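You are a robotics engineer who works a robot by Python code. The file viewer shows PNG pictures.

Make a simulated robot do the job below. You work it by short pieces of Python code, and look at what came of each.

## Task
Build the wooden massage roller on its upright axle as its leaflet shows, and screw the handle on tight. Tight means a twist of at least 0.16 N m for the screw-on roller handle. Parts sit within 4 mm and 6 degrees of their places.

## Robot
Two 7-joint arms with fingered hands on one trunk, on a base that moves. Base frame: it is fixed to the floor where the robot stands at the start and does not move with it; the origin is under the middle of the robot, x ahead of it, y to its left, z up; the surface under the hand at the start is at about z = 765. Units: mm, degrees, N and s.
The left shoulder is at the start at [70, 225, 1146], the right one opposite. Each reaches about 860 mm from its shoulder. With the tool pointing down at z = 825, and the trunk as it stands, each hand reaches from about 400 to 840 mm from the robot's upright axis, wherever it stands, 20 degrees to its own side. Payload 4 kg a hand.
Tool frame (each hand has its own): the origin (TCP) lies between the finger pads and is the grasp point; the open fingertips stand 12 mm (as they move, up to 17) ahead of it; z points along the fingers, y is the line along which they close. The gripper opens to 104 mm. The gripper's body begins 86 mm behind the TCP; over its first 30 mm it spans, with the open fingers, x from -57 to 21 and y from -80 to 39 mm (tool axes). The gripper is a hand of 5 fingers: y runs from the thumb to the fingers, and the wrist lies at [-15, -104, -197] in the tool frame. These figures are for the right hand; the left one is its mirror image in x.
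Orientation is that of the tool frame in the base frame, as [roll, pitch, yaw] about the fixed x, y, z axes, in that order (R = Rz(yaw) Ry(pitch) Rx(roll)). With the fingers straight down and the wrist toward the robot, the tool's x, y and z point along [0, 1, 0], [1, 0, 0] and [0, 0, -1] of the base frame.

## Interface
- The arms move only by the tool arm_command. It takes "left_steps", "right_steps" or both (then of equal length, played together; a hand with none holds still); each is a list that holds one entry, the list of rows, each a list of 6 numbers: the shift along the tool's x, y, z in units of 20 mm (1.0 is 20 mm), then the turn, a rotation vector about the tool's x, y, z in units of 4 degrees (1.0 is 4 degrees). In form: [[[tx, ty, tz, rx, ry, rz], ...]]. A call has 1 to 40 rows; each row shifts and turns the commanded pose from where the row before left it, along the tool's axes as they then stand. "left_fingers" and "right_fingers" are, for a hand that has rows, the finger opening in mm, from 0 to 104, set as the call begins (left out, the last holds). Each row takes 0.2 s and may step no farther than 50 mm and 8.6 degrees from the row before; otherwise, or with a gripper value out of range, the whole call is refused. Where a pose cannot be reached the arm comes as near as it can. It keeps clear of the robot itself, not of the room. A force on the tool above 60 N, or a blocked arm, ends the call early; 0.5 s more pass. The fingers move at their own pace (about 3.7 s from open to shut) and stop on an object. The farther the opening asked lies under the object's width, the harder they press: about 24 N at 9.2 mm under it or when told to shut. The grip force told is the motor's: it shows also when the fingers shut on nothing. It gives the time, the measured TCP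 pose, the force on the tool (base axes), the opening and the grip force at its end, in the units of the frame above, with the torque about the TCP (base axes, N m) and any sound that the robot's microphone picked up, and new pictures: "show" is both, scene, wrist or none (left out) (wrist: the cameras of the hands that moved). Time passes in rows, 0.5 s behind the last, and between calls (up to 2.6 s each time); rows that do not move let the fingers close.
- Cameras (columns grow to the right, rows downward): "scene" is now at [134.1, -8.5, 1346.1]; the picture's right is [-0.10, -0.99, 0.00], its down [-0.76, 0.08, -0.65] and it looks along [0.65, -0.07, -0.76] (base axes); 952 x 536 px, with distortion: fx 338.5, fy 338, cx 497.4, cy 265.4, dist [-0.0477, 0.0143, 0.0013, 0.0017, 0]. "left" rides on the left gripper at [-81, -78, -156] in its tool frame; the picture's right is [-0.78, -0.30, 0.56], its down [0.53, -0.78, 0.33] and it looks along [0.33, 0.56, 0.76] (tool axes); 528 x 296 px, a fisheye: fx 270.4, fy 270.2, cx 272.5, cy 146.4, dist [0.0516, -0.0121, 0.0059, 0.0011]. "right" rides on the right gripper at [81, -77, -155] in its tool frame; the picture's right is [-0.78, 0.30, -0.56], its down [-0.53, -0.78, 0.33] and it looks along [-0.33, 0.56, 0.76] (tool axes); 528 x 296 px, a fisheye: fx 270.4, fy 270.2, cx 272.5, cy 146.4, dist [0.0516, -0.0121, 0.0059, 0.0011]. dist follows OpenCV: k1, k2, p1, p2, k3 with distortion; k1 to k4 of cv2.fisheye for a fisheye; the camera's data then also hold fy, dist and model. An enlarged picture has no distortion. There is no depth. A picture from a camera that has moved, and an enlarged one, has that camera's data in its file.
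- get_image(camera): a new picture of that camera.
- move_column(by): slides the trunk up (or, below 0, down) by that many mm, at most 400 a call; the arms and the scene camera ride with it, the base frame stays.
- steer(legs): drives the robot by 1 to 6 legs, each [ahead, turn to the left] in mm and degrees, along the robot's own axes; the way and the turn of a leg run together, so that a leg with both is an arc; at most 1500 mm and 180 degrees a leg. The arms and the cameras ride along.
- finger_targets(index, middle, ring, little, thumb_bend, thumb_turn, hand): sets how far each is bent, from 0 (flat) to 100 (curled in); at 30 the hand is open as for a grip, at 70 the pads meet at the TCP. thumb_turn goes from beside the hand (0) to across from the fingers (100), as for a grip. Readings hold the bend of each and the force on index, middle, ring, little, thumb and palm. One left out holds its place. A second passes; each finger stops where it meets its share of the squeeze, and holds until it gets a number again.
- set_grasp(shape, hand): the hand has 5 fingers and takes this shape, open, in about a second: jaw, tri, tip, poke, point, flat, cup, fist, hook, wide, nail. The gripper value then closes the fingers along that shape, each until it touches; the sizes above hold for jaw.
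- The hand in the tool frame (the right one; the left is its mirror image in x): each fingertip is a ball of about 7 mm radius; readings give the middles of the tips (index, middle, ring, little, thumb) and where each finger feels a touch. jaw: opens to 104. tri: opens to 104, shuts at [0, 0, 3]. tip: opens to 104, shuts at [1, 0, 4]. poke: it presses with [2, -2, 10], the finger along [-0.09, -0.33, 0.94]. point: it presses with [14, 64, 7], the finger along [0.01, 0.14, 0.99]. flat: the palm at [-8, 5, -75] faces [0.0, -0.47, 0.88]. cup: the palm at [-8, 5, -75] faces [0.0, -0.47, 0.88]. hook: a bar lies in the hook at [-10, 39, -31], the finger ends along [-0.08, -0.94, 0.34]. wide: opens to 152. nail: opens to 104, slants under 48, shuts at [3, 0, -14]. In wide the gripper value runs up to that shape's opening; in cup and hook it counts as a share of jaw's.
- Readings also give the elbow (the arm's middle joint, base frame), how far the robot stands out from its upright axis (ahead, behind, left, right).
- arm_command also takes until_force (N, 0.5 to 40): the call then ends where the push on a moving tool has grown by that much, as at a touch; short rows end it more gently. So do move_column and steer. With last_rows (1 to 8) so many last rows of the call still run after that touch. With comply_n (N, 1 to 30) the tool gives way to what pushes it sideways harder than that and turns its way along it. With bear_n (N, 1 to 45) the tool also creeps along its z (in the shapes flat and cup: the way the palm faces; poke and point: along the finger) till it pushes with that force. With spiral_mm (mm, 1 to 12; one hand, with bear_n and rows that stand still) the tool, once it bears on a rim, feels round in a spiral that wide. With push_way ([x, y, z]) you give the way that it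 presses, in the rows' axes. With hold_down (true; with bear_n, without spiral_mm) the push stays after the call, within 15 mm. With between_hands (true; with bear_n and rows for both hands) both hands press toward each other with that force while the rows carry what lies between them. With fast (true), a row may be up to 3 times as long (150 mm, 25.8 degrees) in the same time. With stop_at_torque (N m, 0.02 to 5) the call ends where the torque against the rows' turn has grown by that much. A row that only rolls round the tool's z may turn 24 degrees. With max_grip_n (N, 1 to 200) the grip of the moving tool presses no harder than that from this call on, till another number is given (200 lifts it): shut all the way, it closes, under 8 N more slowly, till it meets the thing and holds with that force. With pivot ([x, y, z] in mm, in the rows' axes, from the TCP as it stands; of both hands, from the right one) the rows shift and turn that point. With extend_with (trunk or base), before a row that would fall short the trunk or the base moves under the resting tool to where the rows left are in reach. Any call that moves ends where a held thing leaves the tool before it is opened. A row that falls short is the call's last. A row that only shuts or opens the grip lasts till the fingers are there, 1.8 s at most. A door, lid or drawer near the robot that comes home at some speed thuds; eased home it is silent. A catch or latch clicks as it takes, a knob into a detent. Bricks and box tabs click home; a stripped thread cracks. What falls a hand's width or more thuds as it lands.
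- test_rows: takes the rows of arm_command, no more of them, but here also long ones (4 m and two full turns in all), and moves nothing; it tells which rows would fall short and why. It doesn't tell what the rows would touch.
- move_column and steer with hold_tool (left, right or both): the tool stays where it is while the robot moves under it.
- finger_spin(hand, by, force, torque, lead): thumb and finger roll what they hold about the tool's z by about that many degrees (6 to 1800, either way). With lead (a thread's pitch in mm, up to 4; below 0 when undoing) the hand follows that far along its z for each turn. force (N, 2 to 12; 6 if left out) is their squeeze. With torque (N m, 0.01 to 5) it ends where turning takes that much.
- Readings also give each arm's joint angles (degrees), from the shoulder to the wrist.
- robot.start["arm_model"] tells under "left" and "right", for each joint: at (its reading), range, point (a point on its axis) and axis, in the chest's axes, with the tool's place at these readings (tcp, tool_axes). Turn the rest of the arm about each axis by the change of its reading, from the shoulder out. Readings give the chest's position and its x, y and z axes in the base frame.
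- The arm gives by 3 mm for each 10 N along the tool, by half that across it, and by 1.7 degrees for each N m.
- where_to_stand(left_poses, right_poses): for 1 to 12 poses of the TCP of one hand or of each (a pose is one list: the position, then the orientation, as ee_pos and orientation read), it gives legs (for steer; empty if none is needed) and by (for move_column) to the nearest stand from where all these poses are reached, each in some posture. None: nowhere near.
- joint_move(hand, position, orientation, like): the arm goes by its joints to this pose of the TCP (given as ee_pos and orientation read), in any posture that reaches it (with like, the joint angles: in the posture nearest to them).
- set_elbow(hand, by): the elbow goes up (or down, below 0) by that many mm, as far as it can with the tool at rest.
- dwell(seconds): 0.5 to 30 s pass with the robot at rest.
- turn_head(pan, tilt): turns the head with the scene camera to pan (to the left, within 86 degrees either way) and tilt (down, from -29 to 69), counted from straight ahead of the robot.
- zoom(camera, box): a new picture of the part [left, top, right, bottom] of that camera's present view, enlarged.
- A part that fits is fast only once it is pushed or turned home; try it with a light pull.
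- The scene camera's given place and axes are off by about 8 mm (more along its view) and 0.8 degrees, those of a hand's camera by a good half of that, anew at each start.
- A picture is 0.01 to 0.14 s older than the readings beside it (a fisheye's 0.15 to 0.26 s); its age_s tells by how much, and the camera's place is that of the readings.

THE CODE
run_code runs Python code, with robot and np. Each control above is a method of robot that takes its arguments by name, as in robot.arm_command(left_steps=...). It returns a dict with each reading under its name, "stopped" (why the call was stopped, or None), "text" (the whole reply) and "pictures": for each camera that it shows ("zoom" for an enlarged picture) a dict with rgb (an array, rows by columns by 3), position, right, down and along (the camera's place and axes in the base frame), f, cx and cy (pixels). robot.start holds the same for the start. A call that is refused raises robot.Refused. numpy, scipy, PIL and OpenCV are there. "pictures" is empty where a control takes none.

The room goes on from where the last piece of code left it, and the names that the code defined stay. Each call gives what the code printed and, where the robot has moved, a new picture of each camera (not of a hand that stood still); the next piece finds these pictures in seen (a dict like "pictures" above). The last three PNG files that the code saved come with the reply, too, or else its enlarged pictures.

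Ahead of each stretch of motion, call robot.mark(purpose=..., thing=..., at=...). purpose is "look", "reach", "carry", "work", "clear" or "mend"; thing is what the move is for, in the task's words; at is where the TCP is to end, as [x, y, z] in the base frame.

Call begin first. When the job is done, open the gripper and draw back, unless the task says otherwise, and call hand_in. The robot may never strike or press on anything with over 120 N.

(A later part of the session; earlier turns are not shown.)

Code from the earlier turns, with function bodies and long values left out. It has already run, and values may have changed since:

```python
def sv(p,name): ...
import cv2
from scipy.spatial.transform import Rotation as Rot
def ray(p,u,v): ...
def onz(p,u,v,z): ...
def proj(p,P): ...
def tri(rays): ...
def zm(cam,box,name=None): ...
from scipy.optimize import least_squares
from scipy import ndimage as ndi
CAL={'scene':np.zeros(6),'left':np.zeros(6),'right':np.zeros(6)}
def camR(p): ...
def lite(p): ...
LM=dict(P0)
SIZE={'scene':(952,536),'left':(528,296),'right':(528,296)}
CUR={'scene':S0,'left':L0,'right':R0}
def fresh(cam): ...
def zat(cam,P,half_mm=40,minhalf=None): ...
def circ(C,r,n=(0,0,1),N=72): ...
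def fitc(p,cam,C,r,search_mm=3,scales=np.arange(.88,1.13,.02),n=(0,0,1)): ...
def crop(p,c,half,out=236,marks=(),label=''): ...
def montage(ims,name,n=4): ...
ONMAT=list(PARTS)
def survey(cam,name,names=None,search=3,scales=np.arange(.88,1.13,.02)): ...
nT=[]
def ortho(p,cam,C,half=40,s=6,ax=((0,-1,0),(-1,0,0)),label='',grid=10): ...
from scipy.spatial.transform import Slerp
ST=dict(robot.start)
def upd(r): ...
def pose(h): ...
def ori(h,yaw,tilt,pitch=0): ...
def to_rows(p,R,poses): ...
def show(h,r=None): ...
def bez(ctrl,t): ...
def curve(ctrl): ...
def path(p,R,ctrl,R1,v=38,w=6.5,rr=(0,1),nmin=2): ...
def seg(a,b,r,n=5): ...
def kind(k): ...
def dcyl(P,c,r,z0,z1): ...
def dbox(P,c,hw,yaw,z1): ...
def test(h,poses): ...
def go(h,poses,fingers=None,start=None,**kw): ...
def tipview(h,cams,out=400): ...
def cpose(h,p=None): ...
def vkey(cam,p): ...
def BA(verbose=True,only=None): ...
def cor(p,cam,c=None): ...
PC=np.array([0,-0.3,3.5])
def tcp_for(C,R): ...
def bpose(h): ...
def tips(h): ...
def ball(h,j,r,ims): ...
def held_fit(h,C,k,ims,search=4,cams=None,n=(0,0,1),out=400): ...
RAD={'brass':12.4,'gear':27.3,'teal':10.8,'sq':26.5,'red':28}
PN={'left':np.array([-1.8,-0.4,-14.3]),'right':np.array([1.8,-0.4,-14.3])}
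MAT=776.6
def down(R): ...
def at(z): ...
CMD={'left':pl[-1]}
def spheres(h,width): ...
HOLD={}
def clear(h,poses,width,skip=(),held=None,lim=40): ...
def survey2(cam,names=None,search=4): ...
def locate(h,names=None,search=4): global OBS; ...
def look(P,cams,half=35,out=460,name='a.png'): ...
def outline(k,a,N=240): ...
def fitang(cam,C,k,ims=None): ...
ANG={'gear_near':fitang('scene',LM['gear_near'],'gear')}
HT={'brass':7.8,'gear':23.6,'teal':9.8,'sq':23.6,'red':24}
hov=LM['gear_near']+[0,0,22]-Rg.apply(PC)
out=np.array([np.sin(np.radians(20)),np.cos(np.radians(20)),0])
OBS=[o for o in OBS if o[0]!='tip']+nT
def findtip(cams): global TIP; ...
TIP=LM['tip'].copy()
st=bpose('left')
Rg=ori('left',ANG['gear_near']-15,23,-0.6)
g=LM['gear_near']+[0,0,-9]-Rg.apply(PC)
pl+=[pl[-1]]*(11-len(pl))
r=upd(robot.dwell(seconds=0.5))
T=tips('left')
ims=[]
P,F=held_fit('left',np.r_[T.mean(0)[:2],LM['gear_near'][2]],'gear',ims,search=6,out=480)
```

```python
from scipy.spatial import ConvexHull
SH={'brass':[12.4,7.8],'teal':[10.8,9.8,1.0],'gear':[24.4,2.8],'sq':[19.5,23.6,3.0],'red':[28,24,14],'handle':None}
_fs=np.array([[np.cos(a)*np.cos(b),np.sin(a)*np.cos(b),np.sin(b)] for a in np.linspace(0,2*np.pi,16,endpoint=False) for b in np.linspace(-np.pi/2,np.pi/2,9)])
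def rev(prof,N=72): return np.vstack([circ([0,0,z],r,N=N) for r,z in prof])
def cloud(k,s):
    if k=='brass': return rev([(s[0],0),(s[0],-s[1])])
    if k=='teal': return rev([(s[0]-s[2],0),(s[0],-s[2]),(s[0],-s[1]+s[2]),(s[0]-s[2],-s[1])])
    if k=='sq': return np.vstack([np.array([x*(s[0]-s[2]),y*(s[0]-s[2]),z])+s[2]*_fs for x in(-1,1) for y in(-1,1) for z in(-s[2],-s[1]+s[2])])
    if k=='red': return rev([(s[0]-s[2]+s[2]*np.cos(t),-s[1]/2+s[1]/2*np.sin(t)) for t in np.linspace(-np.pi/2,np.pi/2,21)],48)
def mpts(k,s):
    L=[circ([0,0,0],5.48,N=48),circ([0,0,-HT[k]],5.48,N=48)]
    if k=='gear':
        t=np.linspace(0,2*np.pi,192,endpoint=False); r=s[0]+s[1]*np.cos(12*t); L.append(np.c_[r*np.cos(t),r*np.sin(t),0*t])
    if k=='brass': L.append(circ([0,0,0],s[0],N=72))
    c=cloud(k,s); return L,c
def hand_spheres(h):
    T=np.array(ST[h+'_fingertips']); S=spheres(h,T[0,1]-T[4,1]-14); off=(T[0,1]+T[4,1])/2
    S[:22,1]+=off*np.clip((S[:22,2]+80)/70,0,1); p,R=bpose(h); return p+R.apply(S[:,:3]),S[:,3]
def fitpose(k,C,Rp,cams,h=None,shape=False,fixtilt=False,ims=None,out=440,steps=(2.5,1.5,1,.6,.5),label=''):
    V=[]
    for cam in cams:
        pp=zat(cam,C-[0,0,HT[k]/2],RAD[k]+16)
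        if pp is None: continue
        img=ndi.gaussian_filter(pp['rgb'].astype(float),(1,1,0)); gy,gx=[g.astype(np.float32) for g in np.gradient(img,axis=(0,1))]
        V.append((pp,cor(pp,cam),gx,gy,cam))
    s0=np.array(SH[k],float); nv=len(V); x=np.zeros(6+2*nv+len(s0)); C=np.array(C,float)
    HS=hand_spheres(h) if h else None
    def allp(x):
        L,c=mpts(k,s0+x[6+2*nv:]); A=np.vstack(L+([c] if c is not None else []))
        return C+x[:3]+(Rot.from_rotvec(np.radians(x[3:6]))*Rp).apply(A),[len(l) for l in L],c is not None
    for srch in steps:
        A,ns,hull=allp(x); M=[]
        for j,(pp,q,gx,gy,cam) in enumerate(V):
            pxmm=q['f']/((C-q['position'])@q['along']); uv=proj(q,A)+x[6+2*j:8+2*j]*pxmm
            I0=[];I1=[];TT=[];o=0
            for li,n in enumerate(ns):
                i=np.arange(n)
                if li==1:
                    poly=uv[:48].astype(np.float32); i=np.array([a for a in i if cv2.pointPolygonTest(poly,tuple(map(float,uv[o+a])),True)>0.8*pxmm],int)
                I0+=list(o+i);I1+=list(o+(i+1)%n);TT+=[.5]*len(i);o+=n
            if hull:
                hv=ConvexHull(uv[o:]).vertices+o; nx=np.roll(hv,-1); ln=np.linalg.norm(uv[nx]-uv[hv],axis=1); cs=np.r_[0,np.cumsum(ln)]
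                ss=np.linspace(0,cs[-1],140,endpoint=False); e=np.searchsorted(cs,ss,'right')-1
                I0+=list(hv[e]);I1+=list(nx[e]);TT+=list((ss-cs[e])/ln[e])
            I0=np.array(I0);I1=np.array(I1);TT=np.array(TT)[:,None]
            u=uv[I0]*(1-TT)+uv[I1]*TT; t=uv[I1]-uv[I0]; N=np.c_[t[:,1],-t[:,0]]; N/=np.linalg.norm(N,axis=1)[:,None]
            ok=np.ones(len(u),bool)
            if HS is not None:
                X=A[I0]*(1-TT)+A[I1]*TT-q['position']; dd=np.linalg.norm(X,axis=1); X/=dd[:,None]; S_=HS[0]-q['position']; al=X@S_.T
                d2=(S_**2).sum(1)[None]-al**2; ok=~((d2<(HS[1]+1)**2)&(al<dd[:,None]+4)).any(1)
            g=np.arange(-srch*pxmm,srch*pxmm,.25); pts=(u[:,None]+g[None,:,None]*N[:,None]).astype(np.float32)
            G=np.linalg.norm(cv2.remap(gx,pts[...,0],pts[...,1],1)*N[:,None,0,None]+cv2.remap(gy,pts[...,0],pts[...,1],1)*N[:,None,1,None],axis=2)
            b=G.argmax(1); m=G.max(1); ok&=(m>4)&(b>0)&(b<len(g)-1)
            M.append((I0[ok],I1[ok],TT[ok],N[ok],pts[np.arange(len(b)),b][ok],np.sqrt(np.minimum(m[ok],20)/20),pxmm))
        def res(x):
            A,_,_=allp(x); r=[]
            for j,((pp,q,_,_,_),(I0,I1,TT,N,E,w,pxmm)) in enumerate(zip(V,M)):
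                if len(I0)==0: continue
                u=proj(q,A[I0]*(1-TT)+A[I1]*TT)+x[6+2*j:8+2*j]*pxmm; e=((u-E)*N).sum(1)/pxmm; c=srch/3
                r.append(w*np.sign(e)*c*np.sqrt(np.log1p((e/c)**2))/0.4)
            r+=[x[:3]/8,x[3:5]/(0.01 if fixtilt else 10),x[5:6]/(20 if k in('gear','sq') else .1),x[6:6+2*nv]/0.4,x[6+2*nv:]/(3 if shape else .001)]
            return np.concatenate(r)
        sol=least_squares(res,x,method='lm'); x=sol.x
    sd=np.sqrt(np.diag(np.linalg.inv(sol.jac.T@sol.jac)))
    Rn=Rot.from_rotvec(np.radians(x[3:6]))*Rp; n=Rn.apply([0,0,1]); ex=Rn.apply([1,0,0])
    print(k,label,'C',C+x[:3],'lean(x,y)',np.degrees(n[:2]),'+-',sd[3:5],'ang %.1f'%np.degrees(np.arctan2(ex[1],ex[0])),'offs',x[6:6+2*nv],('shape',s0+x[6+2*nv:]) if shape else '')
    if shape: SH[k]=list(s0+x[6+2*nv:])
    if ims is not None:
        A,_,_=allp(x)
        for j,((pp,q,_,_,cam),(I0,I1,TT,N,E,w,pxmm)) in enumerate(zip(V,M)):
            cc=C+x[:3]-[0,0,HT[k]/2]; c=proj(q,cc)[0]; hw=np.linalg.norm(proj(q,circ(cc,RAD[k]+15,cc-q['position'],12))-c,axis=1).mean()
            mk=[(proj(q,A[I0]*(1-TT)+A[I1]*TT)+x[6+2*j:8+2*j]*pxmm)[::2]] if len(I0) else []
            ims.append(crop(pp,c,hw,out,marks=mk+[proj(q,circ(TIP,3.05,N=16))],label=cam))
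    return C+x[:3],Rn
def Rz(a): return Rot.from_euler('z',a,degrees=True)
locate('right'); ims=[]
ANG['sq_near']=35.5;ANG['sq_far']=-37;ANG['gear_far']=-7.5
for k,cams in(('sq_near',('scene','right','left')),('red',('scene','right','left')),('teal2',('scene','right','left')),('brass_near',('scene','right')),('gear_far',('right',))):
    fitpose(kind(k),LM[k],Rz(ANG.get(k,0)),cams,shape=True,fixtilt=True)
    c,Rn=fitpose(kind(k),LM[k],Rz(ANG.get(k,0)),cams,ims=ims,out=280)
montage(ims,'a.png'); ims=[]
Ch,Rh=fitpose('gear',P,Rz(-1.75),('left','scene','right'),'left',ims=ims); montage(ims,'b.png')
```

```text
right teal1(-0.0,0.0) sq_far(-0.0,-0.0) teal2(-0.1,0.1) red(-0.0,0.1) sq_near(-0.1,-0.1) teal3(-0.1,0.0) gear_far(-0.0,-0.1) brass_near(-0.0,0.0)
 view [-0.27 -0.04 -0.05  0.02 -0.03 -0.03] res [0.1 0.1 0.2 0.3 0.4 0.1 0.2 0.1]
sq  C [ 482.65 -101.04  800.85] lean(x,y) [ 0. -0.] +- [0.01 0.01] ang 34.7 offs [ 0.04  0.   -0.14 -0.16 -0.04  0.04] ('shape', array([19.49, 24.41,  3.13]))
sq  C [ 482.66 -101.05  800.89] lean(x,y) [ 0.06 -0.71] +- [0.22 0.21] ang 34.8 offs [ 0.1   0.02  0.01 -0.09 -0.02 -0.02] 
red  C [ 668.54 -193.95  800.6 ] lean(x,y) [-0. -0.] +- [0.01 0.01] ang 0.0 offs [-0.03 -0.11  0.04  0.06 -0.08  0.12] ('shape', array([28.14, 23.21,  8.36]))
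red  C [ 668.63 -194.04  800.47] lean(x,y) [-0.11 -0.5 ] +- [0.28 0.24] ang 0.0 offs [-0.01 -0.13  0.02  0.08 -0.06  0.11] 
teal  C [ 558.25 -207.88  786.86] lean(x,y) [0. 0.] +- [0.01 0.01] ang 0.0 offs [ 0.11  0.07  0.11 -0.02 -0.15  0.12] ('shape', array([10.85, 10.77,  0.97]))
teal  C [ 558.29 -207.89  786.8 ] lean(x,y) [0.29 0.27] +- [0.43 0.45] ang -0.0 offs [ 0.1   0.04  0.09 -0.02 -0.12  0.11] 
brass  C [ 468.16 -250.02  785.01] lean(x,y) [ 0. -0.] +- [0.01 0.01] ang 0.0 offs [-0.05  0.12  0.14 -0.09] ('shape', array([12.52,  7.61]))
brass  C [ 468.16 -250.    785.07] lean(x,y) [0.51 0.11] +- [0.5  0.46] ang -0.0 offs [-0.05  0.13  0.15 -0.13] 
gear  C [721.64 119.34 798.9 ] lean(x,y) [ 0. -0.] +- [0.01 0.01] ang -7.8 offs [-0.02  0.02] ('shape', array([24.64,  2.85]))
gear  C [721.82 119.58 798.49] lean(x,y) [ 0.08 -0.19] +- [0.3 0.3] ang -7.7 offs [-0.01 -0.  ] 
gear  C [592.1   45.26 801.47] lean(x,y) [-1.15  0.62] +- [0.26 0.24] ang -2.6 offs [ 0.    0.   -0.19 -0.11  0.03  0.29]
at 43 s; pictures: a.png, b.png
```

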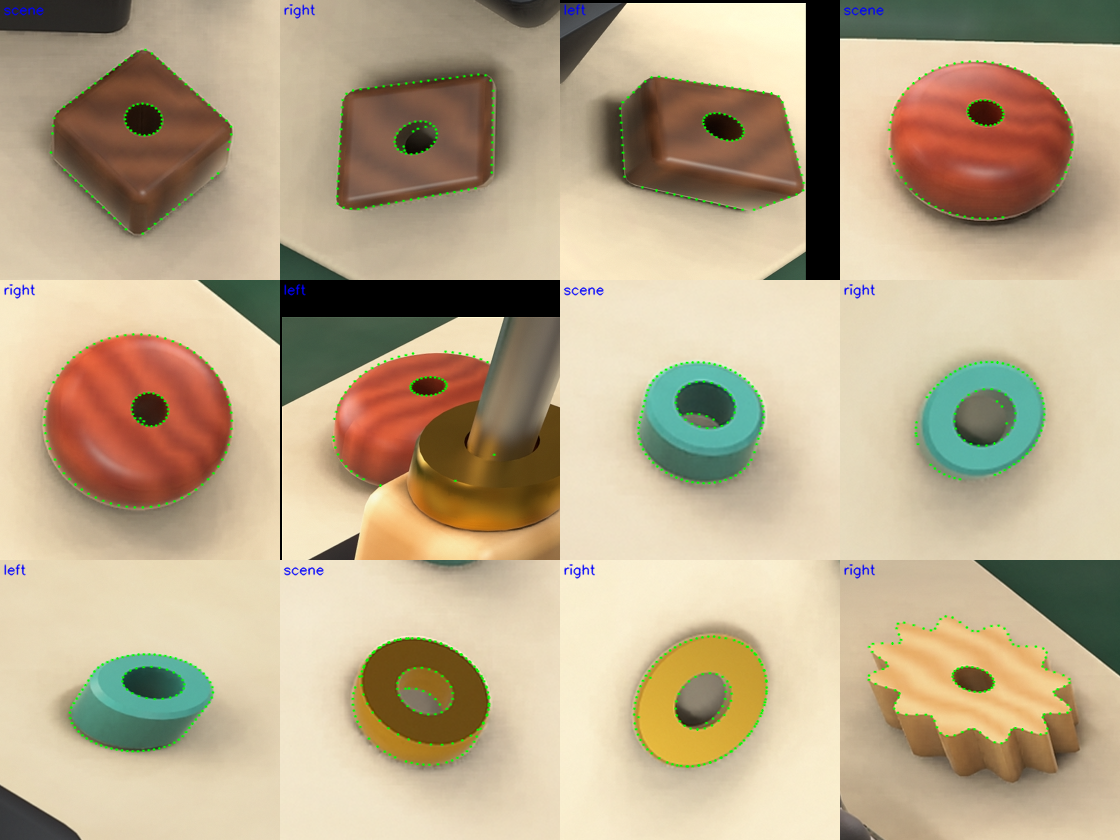

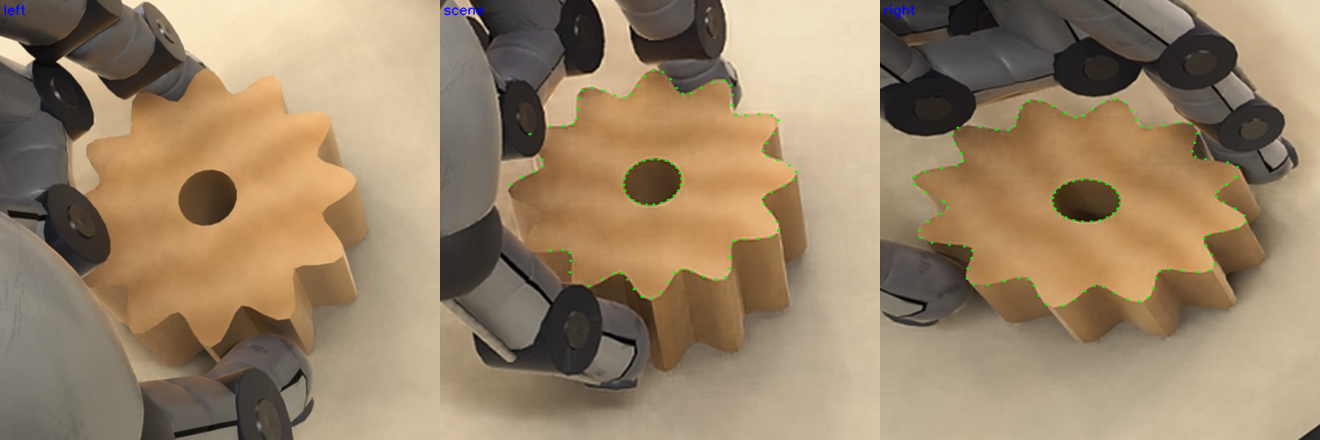

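```python
SH['sq']=[19.45,23.7,3.0];SH['teal']=[10.85,9.8,1.0];SH['brass']=[12.5,7.8];SH['red']=[28.14,23.5,8.4];HT['red']=23.6
def hand_spheres(h):
    T=np.array(ST[h+'_fingertips']); S=spheres(h,T[0,1]-T[4,1]-14)[:-6]; off=(T[0,1]+T[4,1])/2
    S[:22,1]+=off*np.clip((S[:22,2]+80)/70,0,1); p,R=bpose(h); return p+R.apply(S[:,:3]),S[:,3]
HR={}
def sethold(h,C,Rp):
    p,R=bpose(h); HOLD[h]=R.inv().apply(C-p); HR[h]=R.inv()*Rp; print(' hold',HOLD[h])
def hand_for(h,C,Rp):
    R=Rp*HR[h].inv(); return np.array(C,float)-R.apply(HOLD[h]),R
def show(h,r=None):
    if r is not None and r.get('stopped'): print('STOPPED:',r['stopped'])
    T=ST[h+'_fingertips']
    print('t',ST['time_s'],{k:ST[h+'_'+k] for k in('ee_pos','orientation','wrist_force','ft_torque','width','grasp_force','finger forces','joint angles')},'tips',T[0],T[4])
    if r is not None:
        for k in r:
            if 'sound' in k or 'heard' in k: print('SOUND',k,r[k])
Ch,Rh=fitpose('gear',Ch,Rh,('left','scene','right'),'left'); sethold('left',Ch,Rh)
SA=-7.0; STACKTOP=877.5
def carry(h,k,ang,ctrl_fn,gap=6,name=''):
    st=bpose(h); end,Rg=hand_for(h,TIP+[0,0,HT[k]+gap],Rz(ang))
    pl=path(*st,ctrl_fn(st[0],end)+[end],Rg,v=36,rr=(.12,.9))
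    c=clear(h,pl[1:],ST[h+'_width'],held=k); t=test(h,pl); print(len(pl),c,t)
    assert t.startswith('every') and min(c.values())>=min(gap-1,4)
    robot.mark(purpose='carry',thing=name,at=[round(float(x),1) for x in hand_for(h,np.r_[TIP[:2],STACKTOP+HT[k]],Rz(ang))[0]])
    r=go(h,pl,start=st); show(h,r); CMD[h]=pl[-1]; return r
def measure(h,k,cams=None,name='a.png',steps=(4,2.5,1.5,1,.6,.5)):
    cams=cams or (h,'scene','left' if h=='right' else 'right')
    for c in cams: locate(c)
    p,R=bpose(h); C=p+R.apply(HOLD[h])
    pp=zat(h,C,30); f=fitc(pp,h,C,5.48,9 if k in('gear','sq','red') else 3,[1.0])
    if f['score']>4.8 : C=onz(cor(pp,h),*f['uv'],C[2])
    ims=[]; C,Rp=fitpose(k,C,R*HR[h],cams,h,ims=ims,steps=steps[1:]); montage(ims,name); sethold(h,C,Rp)
    print(' top-TIP',C-TIP,'bottom-TIP',C+Rp.apply([0,0,-HT[k]])-TIP); return C,Rp
r=carry('left','gear',SA,lambda s,e:[s+[0,0,90],e+[10,95,22],e+[0,0,22]],name='ribbed wooden wheel')
Ch,Rh=measure('left','gear')
```

```text
gear  C [592.31  45.39 800.91] lean(x,y) [-1.04  0.3 ] +- [0.22 0.21] ang -2.6 offs [ 0.3   0.01 -0.11 -0.31 -0.29  0.17] 
 hold [-2.92 10.05 -4.48]
14 {'axle': 6} every row is in reach
t 46.7 {'ee_pos': [567.1, -67.9, 1086.5], 'orientation': [-179.9, 23.1, 69.1], 'wrist_force': [-0.7, 0.4, -0.1], 'ft_torque': [0.02, 0.02, 0.04], 'width': 54.9, 'grasp_force': 8.1, 'finger forces': [6.2, 0.1, 0.0, 0.1, 6.2, 0.0], 'joint angles': [81.6, 16.3, -57.5, 90.8, 66.7, -79.5, 54.0]} tips [-0.9, 40.0, 4.5] [0.1, -22.5, 1.8]
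left teal1(2.0,-0.4) Xsq_far(2.8,-0.0) teal2(1.8,-0.2) red(2.4,0.0) sq_near(1.7,-0.7) teal3(1.4,-0.1) gear_far(3.1,-0.5) brass_near(1.1,-0.4)
 view [-1.98 -0.21 -1.69 -0.   -0.07  0.02] res [0.1 0.2 0.3 0.3 0.3 0.7 0.7]
scene teal1(0.1,0.0) sq_far(-0.0,0.1) teal2(0.1,0.1) red(0.1,0.0) teal0(0.1,0.1) sq_near(0.1,0.1) teal3(0.2,0.1) gear_far(-0.1,0.1) brass_near(0.1,0.1)
 view [-0.03 -0.04  0.1   0.   -0.    0.01] res [0.2 0.2 0.1 0.  0.2 0.1 0.2 0.3 0.2]
right teal1(0.4,0.0) sq_far(0.6,0.0) teal2(0.3,0.1) red(0.5,0.3) sq_near(0.4,-0.0) teal3(0.3,0.1) Xgear_far(-4.0,-4.1) brass_near(0.3,0.1)
 view [-0.18 -0.05 -0.09  0.02 -0.03 -0.02] res [0.2 0.3 0.2 0.3 0.2 0.1 0.1]
gear  C [ 575.77  -74.05 1093.02] lean(x,y) [-2.21  0.59] +- [0.18 0.14] ang -6.2 offs [-0.23  0.02  0.29  0.81  0.37 -0.52] 
 hold [-3.14  9.88 -4.11]
 top-TIP [ 0.87 -0.32 30.49] bottom-TIP [ 1.78 -0.56  6.91]
at 47 s; pictures: scene, left, a.png
```

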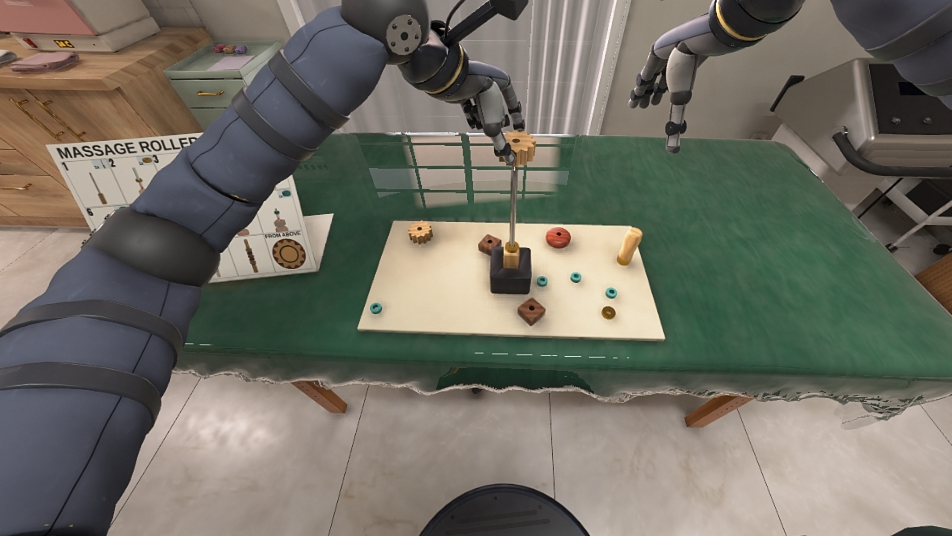

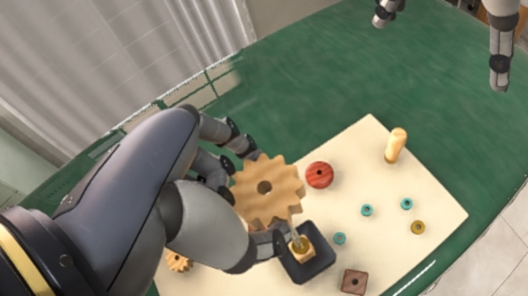

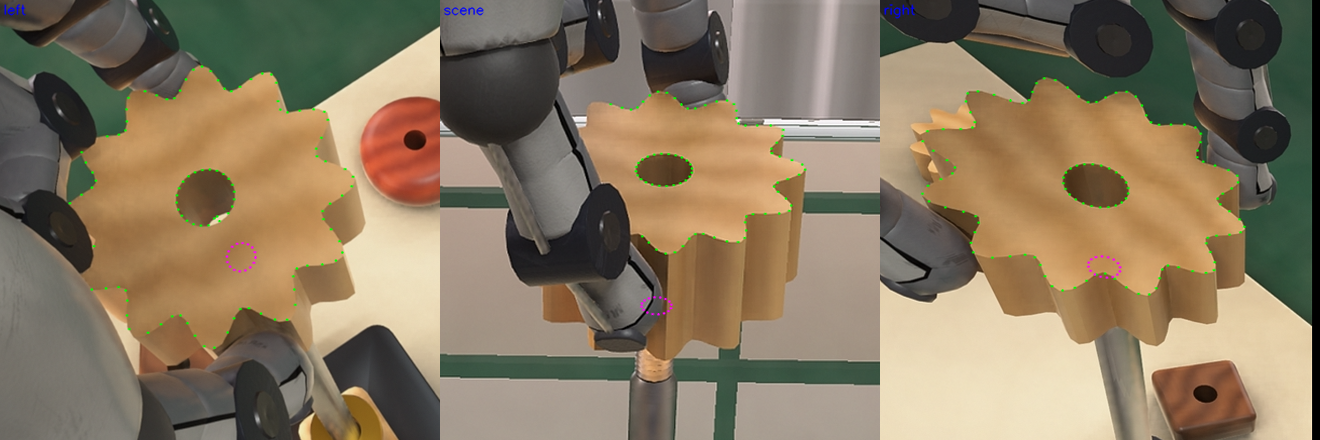

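```python
def thread(h,k,ang,uf=3.5,dxy=(0,0)):
    st=bpose(h); C=st[0]+st[1].apply(HOLD[h]); Rp=st[1]*HR[h]
    if ang is None: ex=Rp.apply([1,0,0]); ang=np.degrees(np.arctan2(ex[1],ex[0]))
    Rt=Rz(ang); xy=TIP[:2]+dxy; e=TIP[2]+HT[k]; seat=STACKTOP+HT[k]
    sl=Slerp([0,1],Rot.concatenate([Rp,Rt]))
    pl=[hand_for(h,np.r_[C[:2]*(1-t)+xy*t,C[2]*(1-t)+(e+2.5)*t],sl(t)) for t in(.5,1.)]
    zs=[z for z in e-np.array([0,3,7,11,14,17,20,24]) if z>seat+5]
    if zs[-1]>seat+9: zs+=list(np.linspace(zs[-1],seat+7,int((zs[-1]-seat-7)/20)+2)[1:])
    zs+=list(seat+np.array([4,2,.8,-.4,-1.6,-2.8]))
    pl+=[hand_for(h,np.r_[xy,z],Rt) for z in zs]
    t=test(h,pl); print(clear(h,pl,ST[h+'_width']),t); assert t.startswith('every')
    r=go(h,pl,start=st,until_force=uf); show(h,r)
    locate(h); p,R=bpose(h); c=p+R.apply(HOLD[h]); print('part top',c,'seat',seat,'rows',len(pl))
    look(c-[0,0,HT[k]],(h,'scene','left' if h=='right' else 'right'),half=45); return r,c
r,c=thread('left','gear',SA)
```

```text
{'axle': 10, 'grip': 14} every row is in reach
STOPPED: stopped in row 24 (left hand): the force on the tool changed by as much as was asked; the commanded pose now lies on the row's line, as far along as the tool got
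t 56.7 {'ee_pos': [562.7, -66.6, 896.0], 'orientation': [-177.4, 23.2, 69.0], 'wrist_force': [-0.2, 0.8, 0.4], 'ft_torque': [-0.03, -0.05, -0.01], 'width': 54.9, 'grasp_force': 7.5, 'finger forces': [6.6, 0.0, 0.0, 0.1, 5.9, 0.1], 'joint angles': [63.6, 19.8, -66.7, 91.7, 55.7, -63.6, 51.3]} tips [-0.5, 41.0, 3.4] [-0.2, -22.4, 1.3]
left teal1(0.1,0.6) Xsq_far(-2.9,0.2) teal2(0.1,0.6) red(0.1,0.6) sq_near(0.1,0.6) teal3(0.1,0.5) Xgear_far(1.9,4.2) brass_near(0.1,0.5)
 view [-0.06 -0.46  0.11  0.03 -0.    0.  ] res [0.2 0.2 0.1 0.  0.1 0.1]
part top [572.33 -72.95 900.26] seat 901.1 rows 24
at 57 s; pictures: scene, left, a.png
```

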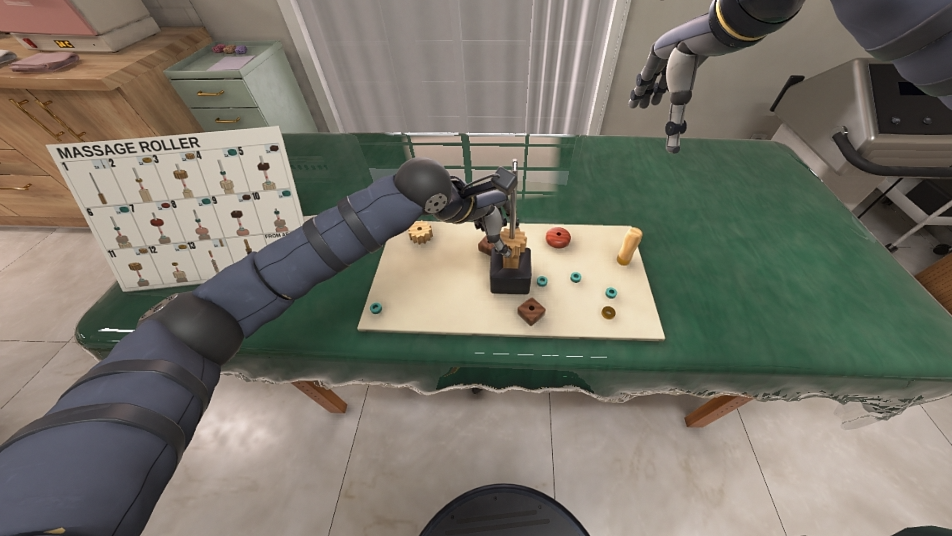

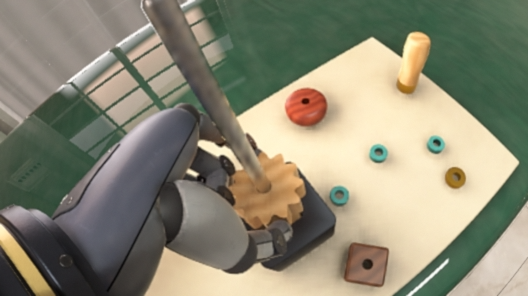

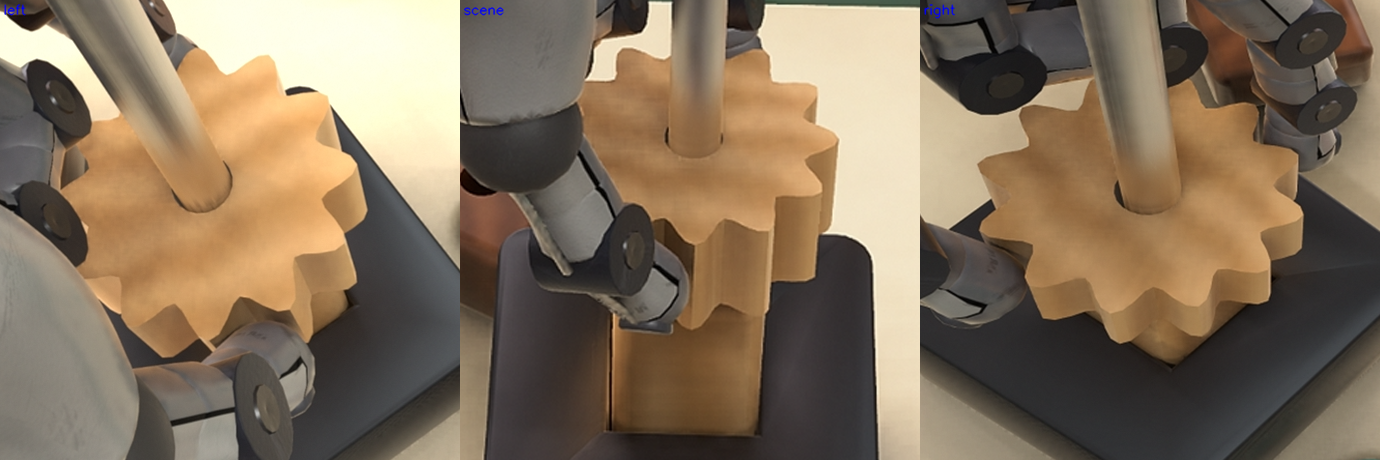

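```python
def yawof(R): ey=R.apply([0,1,0]); return np.degrees(np.arctan2(ey[1],ey[0]))
def outdir(h,R): return Rz(yawof(R)).apply([0,1 if h=='left' else -1,0])
def L3(p): return [round(float(x),1) for x in p]
STACKTOP=901.0
st=bpose('left'); wait=np.array([628,35,898.])
robot.mark(purpose='clear',thing='ribbed wooden wheel',at=L3(wait))
r=go('left',[st]*3,84,start=st); show('left',r)
pl=path(*st,[st[0]+outdir('left',st[1])*45+[0,0,5],wait],ori('left',-28,23,-0.6),v=28,rr=(.3,1))
print(clear('left',pl,84),test('left',pl))
r=go('left',pl,start=st); show('left',r)
locate('scene');locate('right');findtip(['scene','right'])
ims=[];Cs,Rs=fitpose('gear',np.r_[TIP[:2],901],Rz(SA),('scene','right'),ims=ims); montage(ims,'a.png')
BA(False,only=['teal1','tip'])
fresh('right'); st=bpose('right')
for yaw in(0,10,20,30,40):
    Rg=ori('right',yaw,23,0); g=np.r_[LM['teal1'][:2],MAT+8.5]-Rg.apply(PN['right'])
    ST['right_shape']='nail'; print(yaw,clear('right',[(g,Rg)],36),test('right',[(g,Rg)]))
```

```text
t 58.5 {'ee_pos': [561.8, -66.0, 896.0], 'orientation': [-177.2, 23.2, 69.1], 'wrist_force': [0.3, -0.4, 0.7], 'ft_torque': [-0.03, -0.04, 0.0], 'width': 85.0, 'grasp_force': 0.0, 'finger forces': [0.0, 0.0, 0.0, 0.0, 0.1, 0.0], 'joint angles': [63.6, 19.8, -66.7, 91.9, 55.7, -63.6, 51.4]} tips [-0.5, 49.4, 4.4] [0.6, -50.1, 3.1]
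{'axle': 16, 'grip': 23, 'stack': -1} every row is in reach
t 60.2 {'ee_pos': [627.6, 35.9, 897.9], 'orientation': [179.4, 23.0, 61.6], 'wrist_force': [0.4, 0.1, 0.2], 'ft_torque': [0.02, -0.01, 0.01], 'width': 85.0, 'grasp_force': 0.2, 'finger forces': [0.0, 0.1, 0.0, 0.1, 0.0, 0.1], 'joint angles': [63.6, 28.1, -60.5, 80.4, 73.1, -58.6, 21.6]} tips [-0.5, 49.4, 4.4] [0.6, -50.1, 3.1]
scene teal1(0.1,-0.0) sq_far(-0.0,0.0) teal2(0.1,0.1) red(0.1,0.0) teal0(0.1,0.1) sq_near(0.1,0.1) teal3(0.1,0.0) gear_far(-0.1,0.1) brass_near(0.2,0.1)
 view [-0.03 -0.03  0.07  0.   -0.    0.01] res [0.1 0.2 0.1 0.1 0.2 0.1 0.  0.3 0.2]
right teal1(0.7,0.1) sq_far(0.9,0.2) teal2(0.7,0.1) red(0.8,0.3) sq_near(0.7,-0.1) teal3(0.6,0.1) Xgear_far(4.2,3.4) brass_near(0.5,0.0)
 view [-0.27 -0.07 -0.21  0.02 -0.05 -0.02] res [0.1 0.2 0.2 0.4 0.3 0.1 0.1]
 tip scene [0.   0.11] 7.3
 tip right [-0.1   0.24] 4.6
 tip [[ 574.71  -73.71 1062.53]
 [ 574.52  -73.88 1062.53]]
gear  C [573.81 -73.08 901.32] lean(x,y) [ 0.3  -0.01] +- [0.22 0.2 ] ang -7.3 offs [ 0.09 -0.27 -0.29  0.16] 
teal1 [ 555.77 -136.37  787.05] +- [0.54 0.43 0.96] err [0.  0.1 0.  0.1 0.1 0.  0.1 0.  0.  0.1 0.1 0.1 0.1 0.1 0.1 0.1 0.  0.1
 0.1 0.1 0.  0.1 0. ]
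tip [ 574.71  -73.26 1062.99] +- [0.74 0.4  0.99] err [0. 0. 0.]
0 {'stand': 12, 'grip': 38, 'teal1': 5, 'teal2': 7, 'sq_near': 8} every row is in reach
10 {'stand': 4, 'grip': 32, 'teal1': 5, 'teal2': 11, 'sq_near': 16} every row is in reach
20 {'stand': -3, 'grip': 25, 'stack': 39, 'teal1': 5, 'teal2': 14, 'red': 35, 'sq_near': 24} every row is in reach
30 {'axle': 33, 'stand': -11, 'grip': 17, 'stack': 35, 'teal1': 5, 'teal2': 20, 'red': 28, 'sq_near': 32} every row is in reach
40 {'axle': 26, 'stand': -18, 'grip': 10, 'stack': 31, 'teal1': 5, 'teal2': 27, 'red': 24, 'sq_near': 39} every row is in reach
at 60 s; pictures: scene, left, a.png
```

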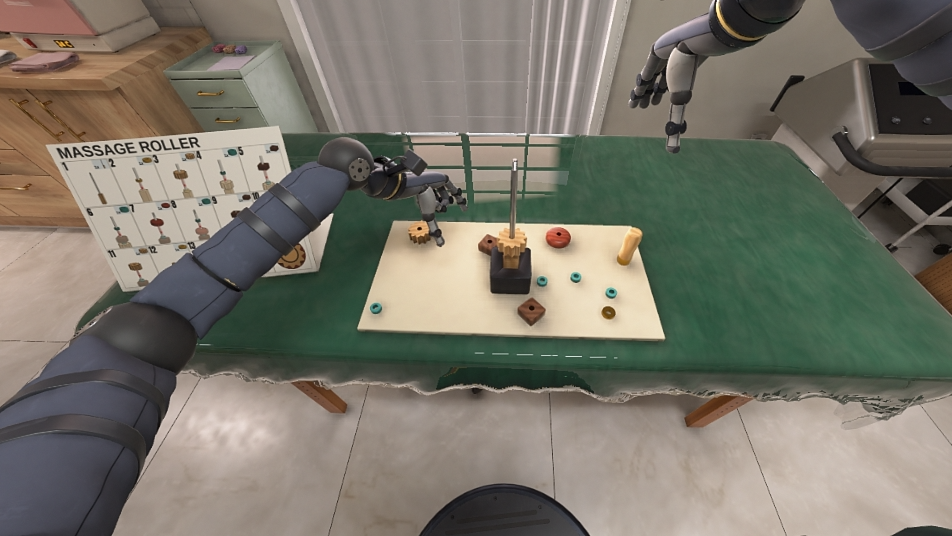

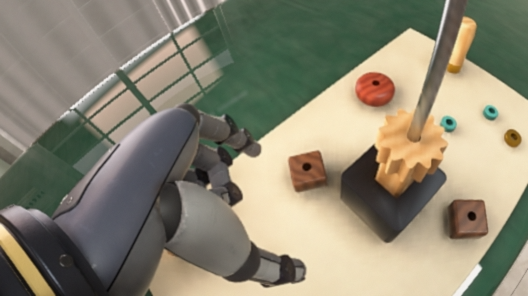

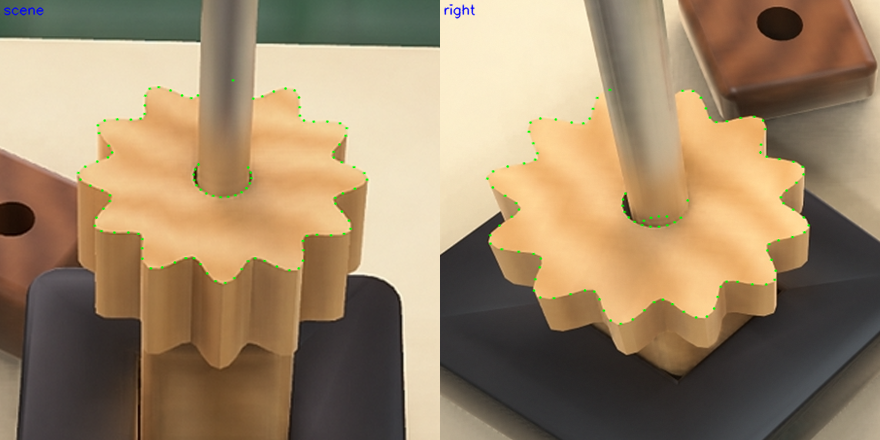

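```python
STACKTOP=901.5; MAT=LM['teal1'][2]-9.8
Rg=ori('right',1,23,0); g=np.r_[LM['teal1'][:2],MAT+8.5]-Rg.apply(PN['right']); hov=g+[0,0,22]
robot.mark(purpose='reach',thing='teal spacer',at=L3(g))
r=upd(robot.set_grasp(shape='nail',hand='right')); locate('right')
st=bpose('right'); pl=path(*st,[hov+[0,-45,130],hov+[0,-5,35],hov],Rg,v=34,rr=(0,.6))
print(len(pl),clear('right',pl,60),test('right',pl))
r=go('right',pl,33,start=st); show('right',r); print(ST['right_fingertips'])
locate('right',search=6); locate('scene'); print(bpose('right')[0],cpose('right')[0],hov)
ims,ps=tipview('right',['right','scene'],560); montage(ims,'b.png')
```

```text
right teal1(0.2,-0.0) sq_far(0.2,0.0) teal2(0.1,-0.0) red(0.1,0.0) sq_near(0.2,-0.1) teal3(0.1,-0.1) Xgear_far(3.8,2.3) brass_near(0.1,-0.1)
 view [-0.17 -0.01 -0.11  0.01 -0.03 -0.01] res [0.1 0.1 0.1 0.1 0.3 0.  0.1]
13 {'stand': 10, 'grip': 37, 'stack': 39, 'teal1': 24, 'teal2': 27, 'sq_near': 7} every row is in reach
t 64.1 {'ee_pos': [554.2, -130.5, 794.8], 'orientation': [-179.8, -23.1, 91.2], 'wrist_force': [-0.1, 0.0, -0.8], 'ft_torque': [-0.03, -0.03, -0.03], 'width': 32.6, 'grasp_force': 0.1, 'finger forces': [0.0, 0.1, 0.0, 0.1, 0.0, 0.1], 'joint angles': [60.9, 50.4, -84.3, 105.3, 40.4, -43.0, 77.0]} tips [2.4, 24.0, -13.7] [2.1, -24.5, -14.3]
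[[2.4, 24.0, -13.7], [-10.0, -3.4, -46.8], [-24.8, -6.6, -55.1], [-37.2, -8.2, -61.7], [2.1, -24.5, -14.3]]
right Xteal1(-1.2,0.7) Xsq_far(-3.0,5.6) Xteal2(5.3,-1.6) Xred(3.0,-6.1) sq_near(-0.1,-0.2)
 view [ 0.11  0.17 -0.05 -0.01  0.   -0.  ] res [0.1]
scene Xteal1(0.1,-0.2) sq_far(0.2,0.2) teal2(0.2,0.0) red(0.0,-0.2) teal0(0.2,0.0) sq_near(0.2,0.0) teal3(0.3,0.0) gear_far(0.2,0.2) Xbrass_near(0.2,0.0)
 view [-0.03  0.   -0.05  0.   -0.01  0.  ] res [0.3 0.1 0.5 0.2 0.  0.1 0.1]
[ 554.51 -132.78  794.65] [ 554.65 -132.6   794.68] [ 556.1  -132.44  793.89]
at 64 s; pictures: scene, right, b.png
```

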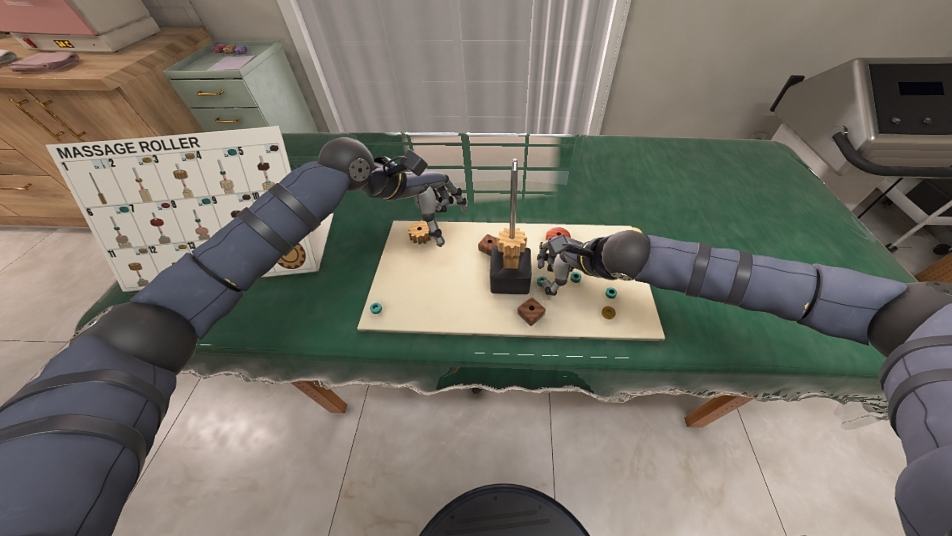

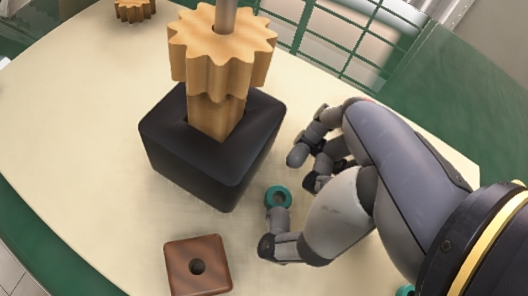

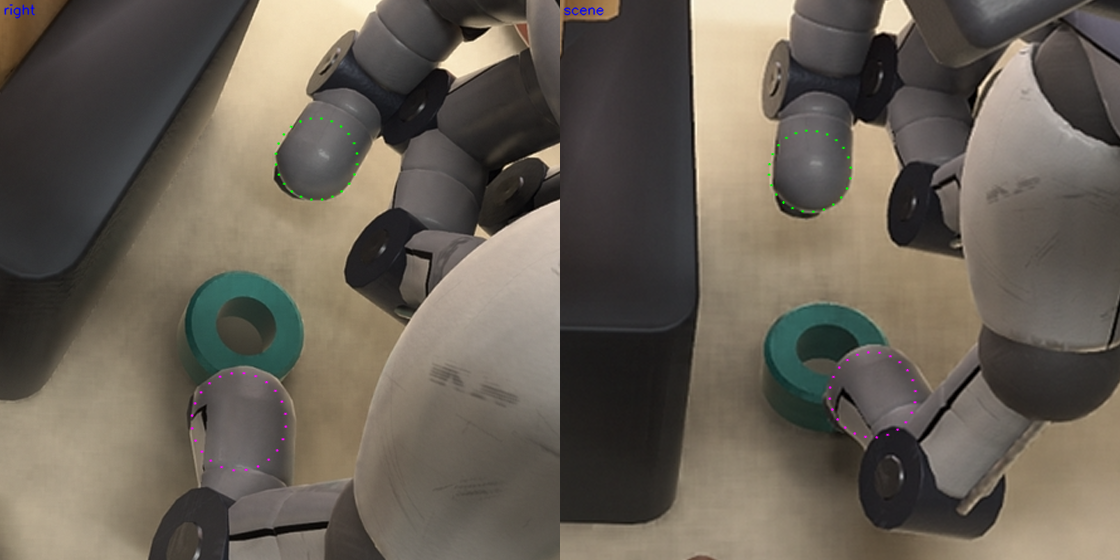

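```python
def survey2(cam,names=None,search=4):
    new=[];txt=[]
    for k in (names or ONMAT):
        q=cor(CUR[cam],cam); u,v=proj(q,LM[k])[0]; W,H=SIZE[cam]
        if not(8<u<W-8 and 8<v<H-8): continue
        p=zat(cam,LM[k],25)
        if p is None: continue
        r0=5.48; f=fitc(p,cam,LM[k],r0,search,np.arange(.9,1.11,.02))
        ok=abs(f['r']/r0-1)<0.03 and f['score']>(3.4 if kind(k) in('brass','teal') else 4.6)
        txt.append('%s(%.1f,%.1f)'%(k,*f['off']) if ok else 'X'+k)
        if ok: new.append((k,cam,lite(p),f['uv'][0],f['uv'][1],0.03))
    if cam!='scene': print(cam,' '.join(txt))
    return new
locate('right'); BA(False,only=['tip']); print(CAL,bpose('right')[0])
PN={'left':np.array([-2.8,-0.7,-14.2]),'right':np.array([2.8,-0.7,-14.2])}
def pick_thin(h,name,yaw,zs=(10.5,9.3,8.5,7.8,7.2)):
    st=bpose(h); Rg=ori(h,yaw,23,0); C=LM[name]; k=kind(name); mat=C[2]-HT[k]
    at=lambda z: np.r_[C[:2],mat+z]-Rg.apply(PN[h])
    pl=path(*st,[at(20),at(12.5)],Rg,v=7,rr=(0,.6))+[(at(z),Rg) for z in zs]
    print(clear(h,pl,ST[h+'_width']))
    r=go(h,pl,start=st,until_force=1.8); show(h,r); locate(h); T=tips(h); print('tips over mat',T[:,2]-mat,'mid-C',T.mean(0)[:2]-C[:2])
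def shut(h,name,n=6,f=6,cams=None):
    k=kind(name)
    r=upd(robot.arm_command(**{h+'_steps':[[[0]*6]*n],h+'_fingers':0},max_grip_n=f)); show(h,r)
    ONMAT.remove(name); cams=cams or (h,'scene')
    for c in cams: locate(c)
    T=tips(h); ims=[]; C,Rp=fitpose(k,np.r_[T.mean(0)[:2],LM[name][2]],Rz(ANG.get(name,0)),cams,h,ims=ims); montage(ims,'a.png'); sethold(h,C,Rp); print('tips',T,'moved',C-LM[name])
pick_thin('right','teal1',1)
```

```text
right teal1(-1.1,0.9) Xsq_far Xteal2 Xred sq_near(-0.0,-0.0)
 view [ 0.92 -1.07 -2.9   0.03  0.04 -0.  ] res [0.8 0.5]
tip [ 574.43  -72.94 1063.16] +- [0.73 0.39 0.94] err [0. 0. 0.]
{'scene': array([ -3.5 , -11.14,  12.54,  -1.26,  -0.29,   0.42]), 'left': array([ 2.24, -5.41,  1.94, -0.15,  0.36,  0.18]), 'right': array([ -5.07,   0.84, -11.6 ,  -0.04,   0.14,   0.02])} [ 554.53 -133.23  796.56]
{'stand': 12, 'grip': 39, 'stack': 40, 'teal1': 3, 'teal2': 7, 'sq_near': 10}
STOPPED: stopped in row 9 (right hand): the force on the tool changed by as much as was asked; the commanded pose now lies on the row's line, as far along as the tool got
t 66.4 {'ee_pos': [557.7, -132.1, 770.1], 'orientation': [179.8, -23.0, 91.3], 'wrist_force': [-0.1, -0.1, -0.1], 'ft_torque': [0.0, -0.03, 0.02], 'width': 32.5, 'grasp_force': 0.1, 'finger forces': [0.0, 0.0, 0.0, 0.0, 0.3, 0.1], 'joint angles': [58.1, 48.9, -84.2, 102.4, 37.2, -40.6, 77.5]} tips [2.4, 24.0, -13.7] [1.6, -23.4, -15.6]
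right teal1(-0.2,-1.5) Xsq_far Xteal2 red(-0.1,-1.7) sq_near(-0.4,-0.8)
 view [ 0.23  1.37  0.82 -0.04  0.03  0.04] res [0.8 0.4 0.5]
tips over mat [8.4  9.71] mid-C [1.71 0.1 ]
at 66 s; pictures: scene, right, 548_zoom.png, 549_zoom.png, 550_zoom.png
```

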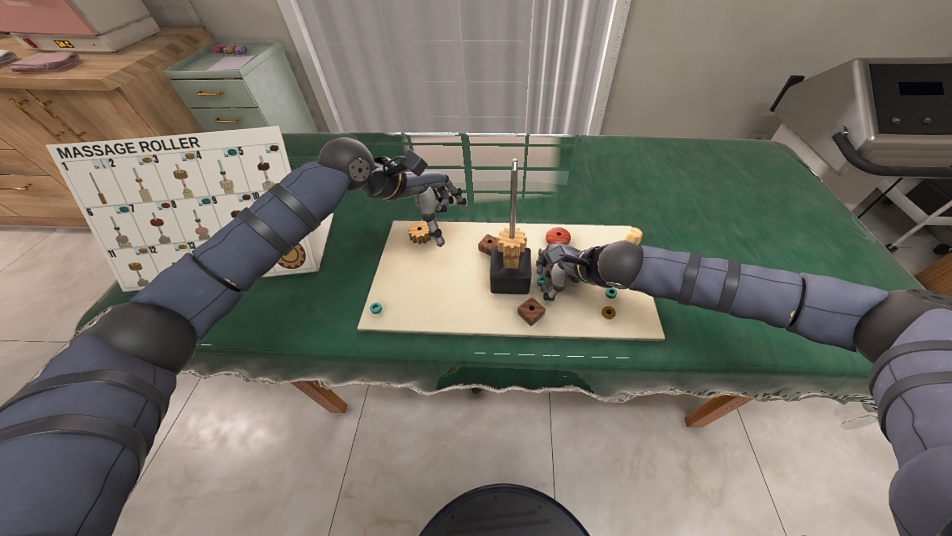

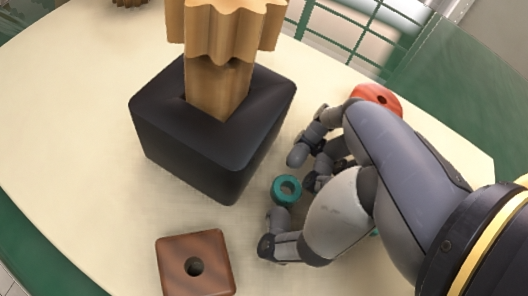

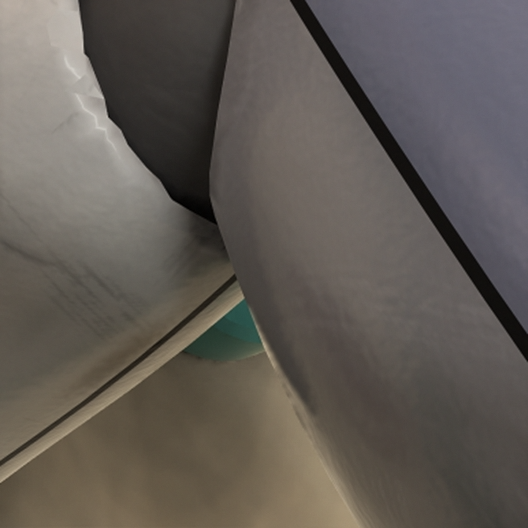

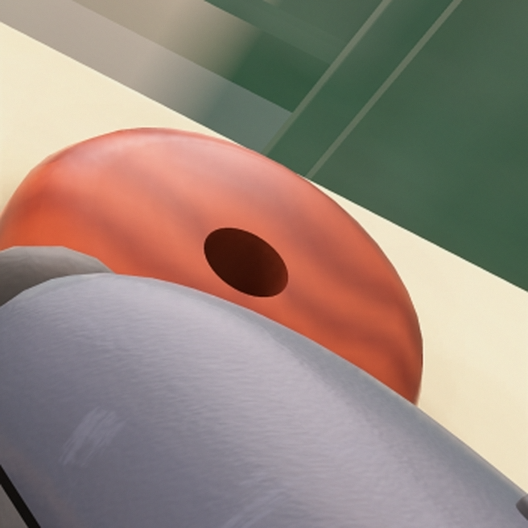

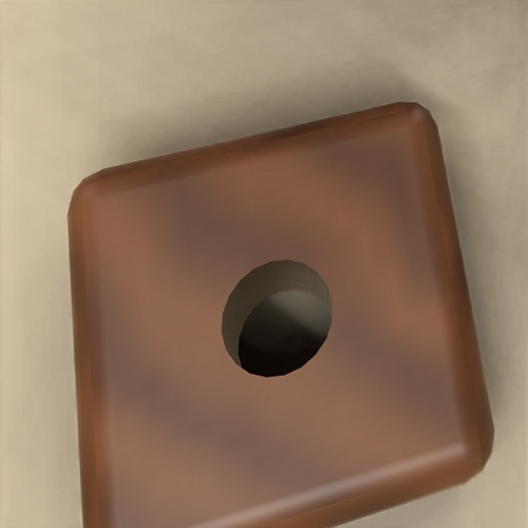

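```python
shut('right','teal1',n=5)
```

```text
t 68.5 {'ee_pos': [557.8, -132.0, 770.0], 'orientation': [179.8, -23.0, 91.3], 'wrist_force': [0.0, -1.2, 0.1], 'ft_torque': [0.03, 0.01, 0.02], 'width': 16.0, 'grasp_force': 5.8, 'finger forces': [6.3, 0.1, 0.0, 0.0, 6.3, 0.1], 'joint angles': [58.1, 48.9, -84.2, 102.4, 37.2, -40.6, 77.5]} tips [3.1, 14.4, -13.3] [3.7, -17.1, -15.0]
right Xsq_far Xteal2 red(-0.0,-1.7) sq_near(-0.4,-0.9)
 view [ 0.32  1.26  0.73 -0.05  0.01  0.03] res [0.5 0.2]
 view [ 0.    0.01  0.04 -0.    0.    0.  ] res [0.1 0.1 0.1 0.1 0.1 0.2]
teal  C [ 556.24 -136.38  788.7 ] lean(x,y) [ 2.24 -1.84] +- [0.87 0.67] ang 0.0 offs [ 0.25 -0.15 -0.15  0.24] 
 hold [  3.19  -1.11 -17.45]
tips [[ 571.73 -134.57  784.88]
 [ 540.23 -135.23  786.6 ]] moved [0.44 0.07 2.34]
at 69 s; pictures: scene, right, a.png
```

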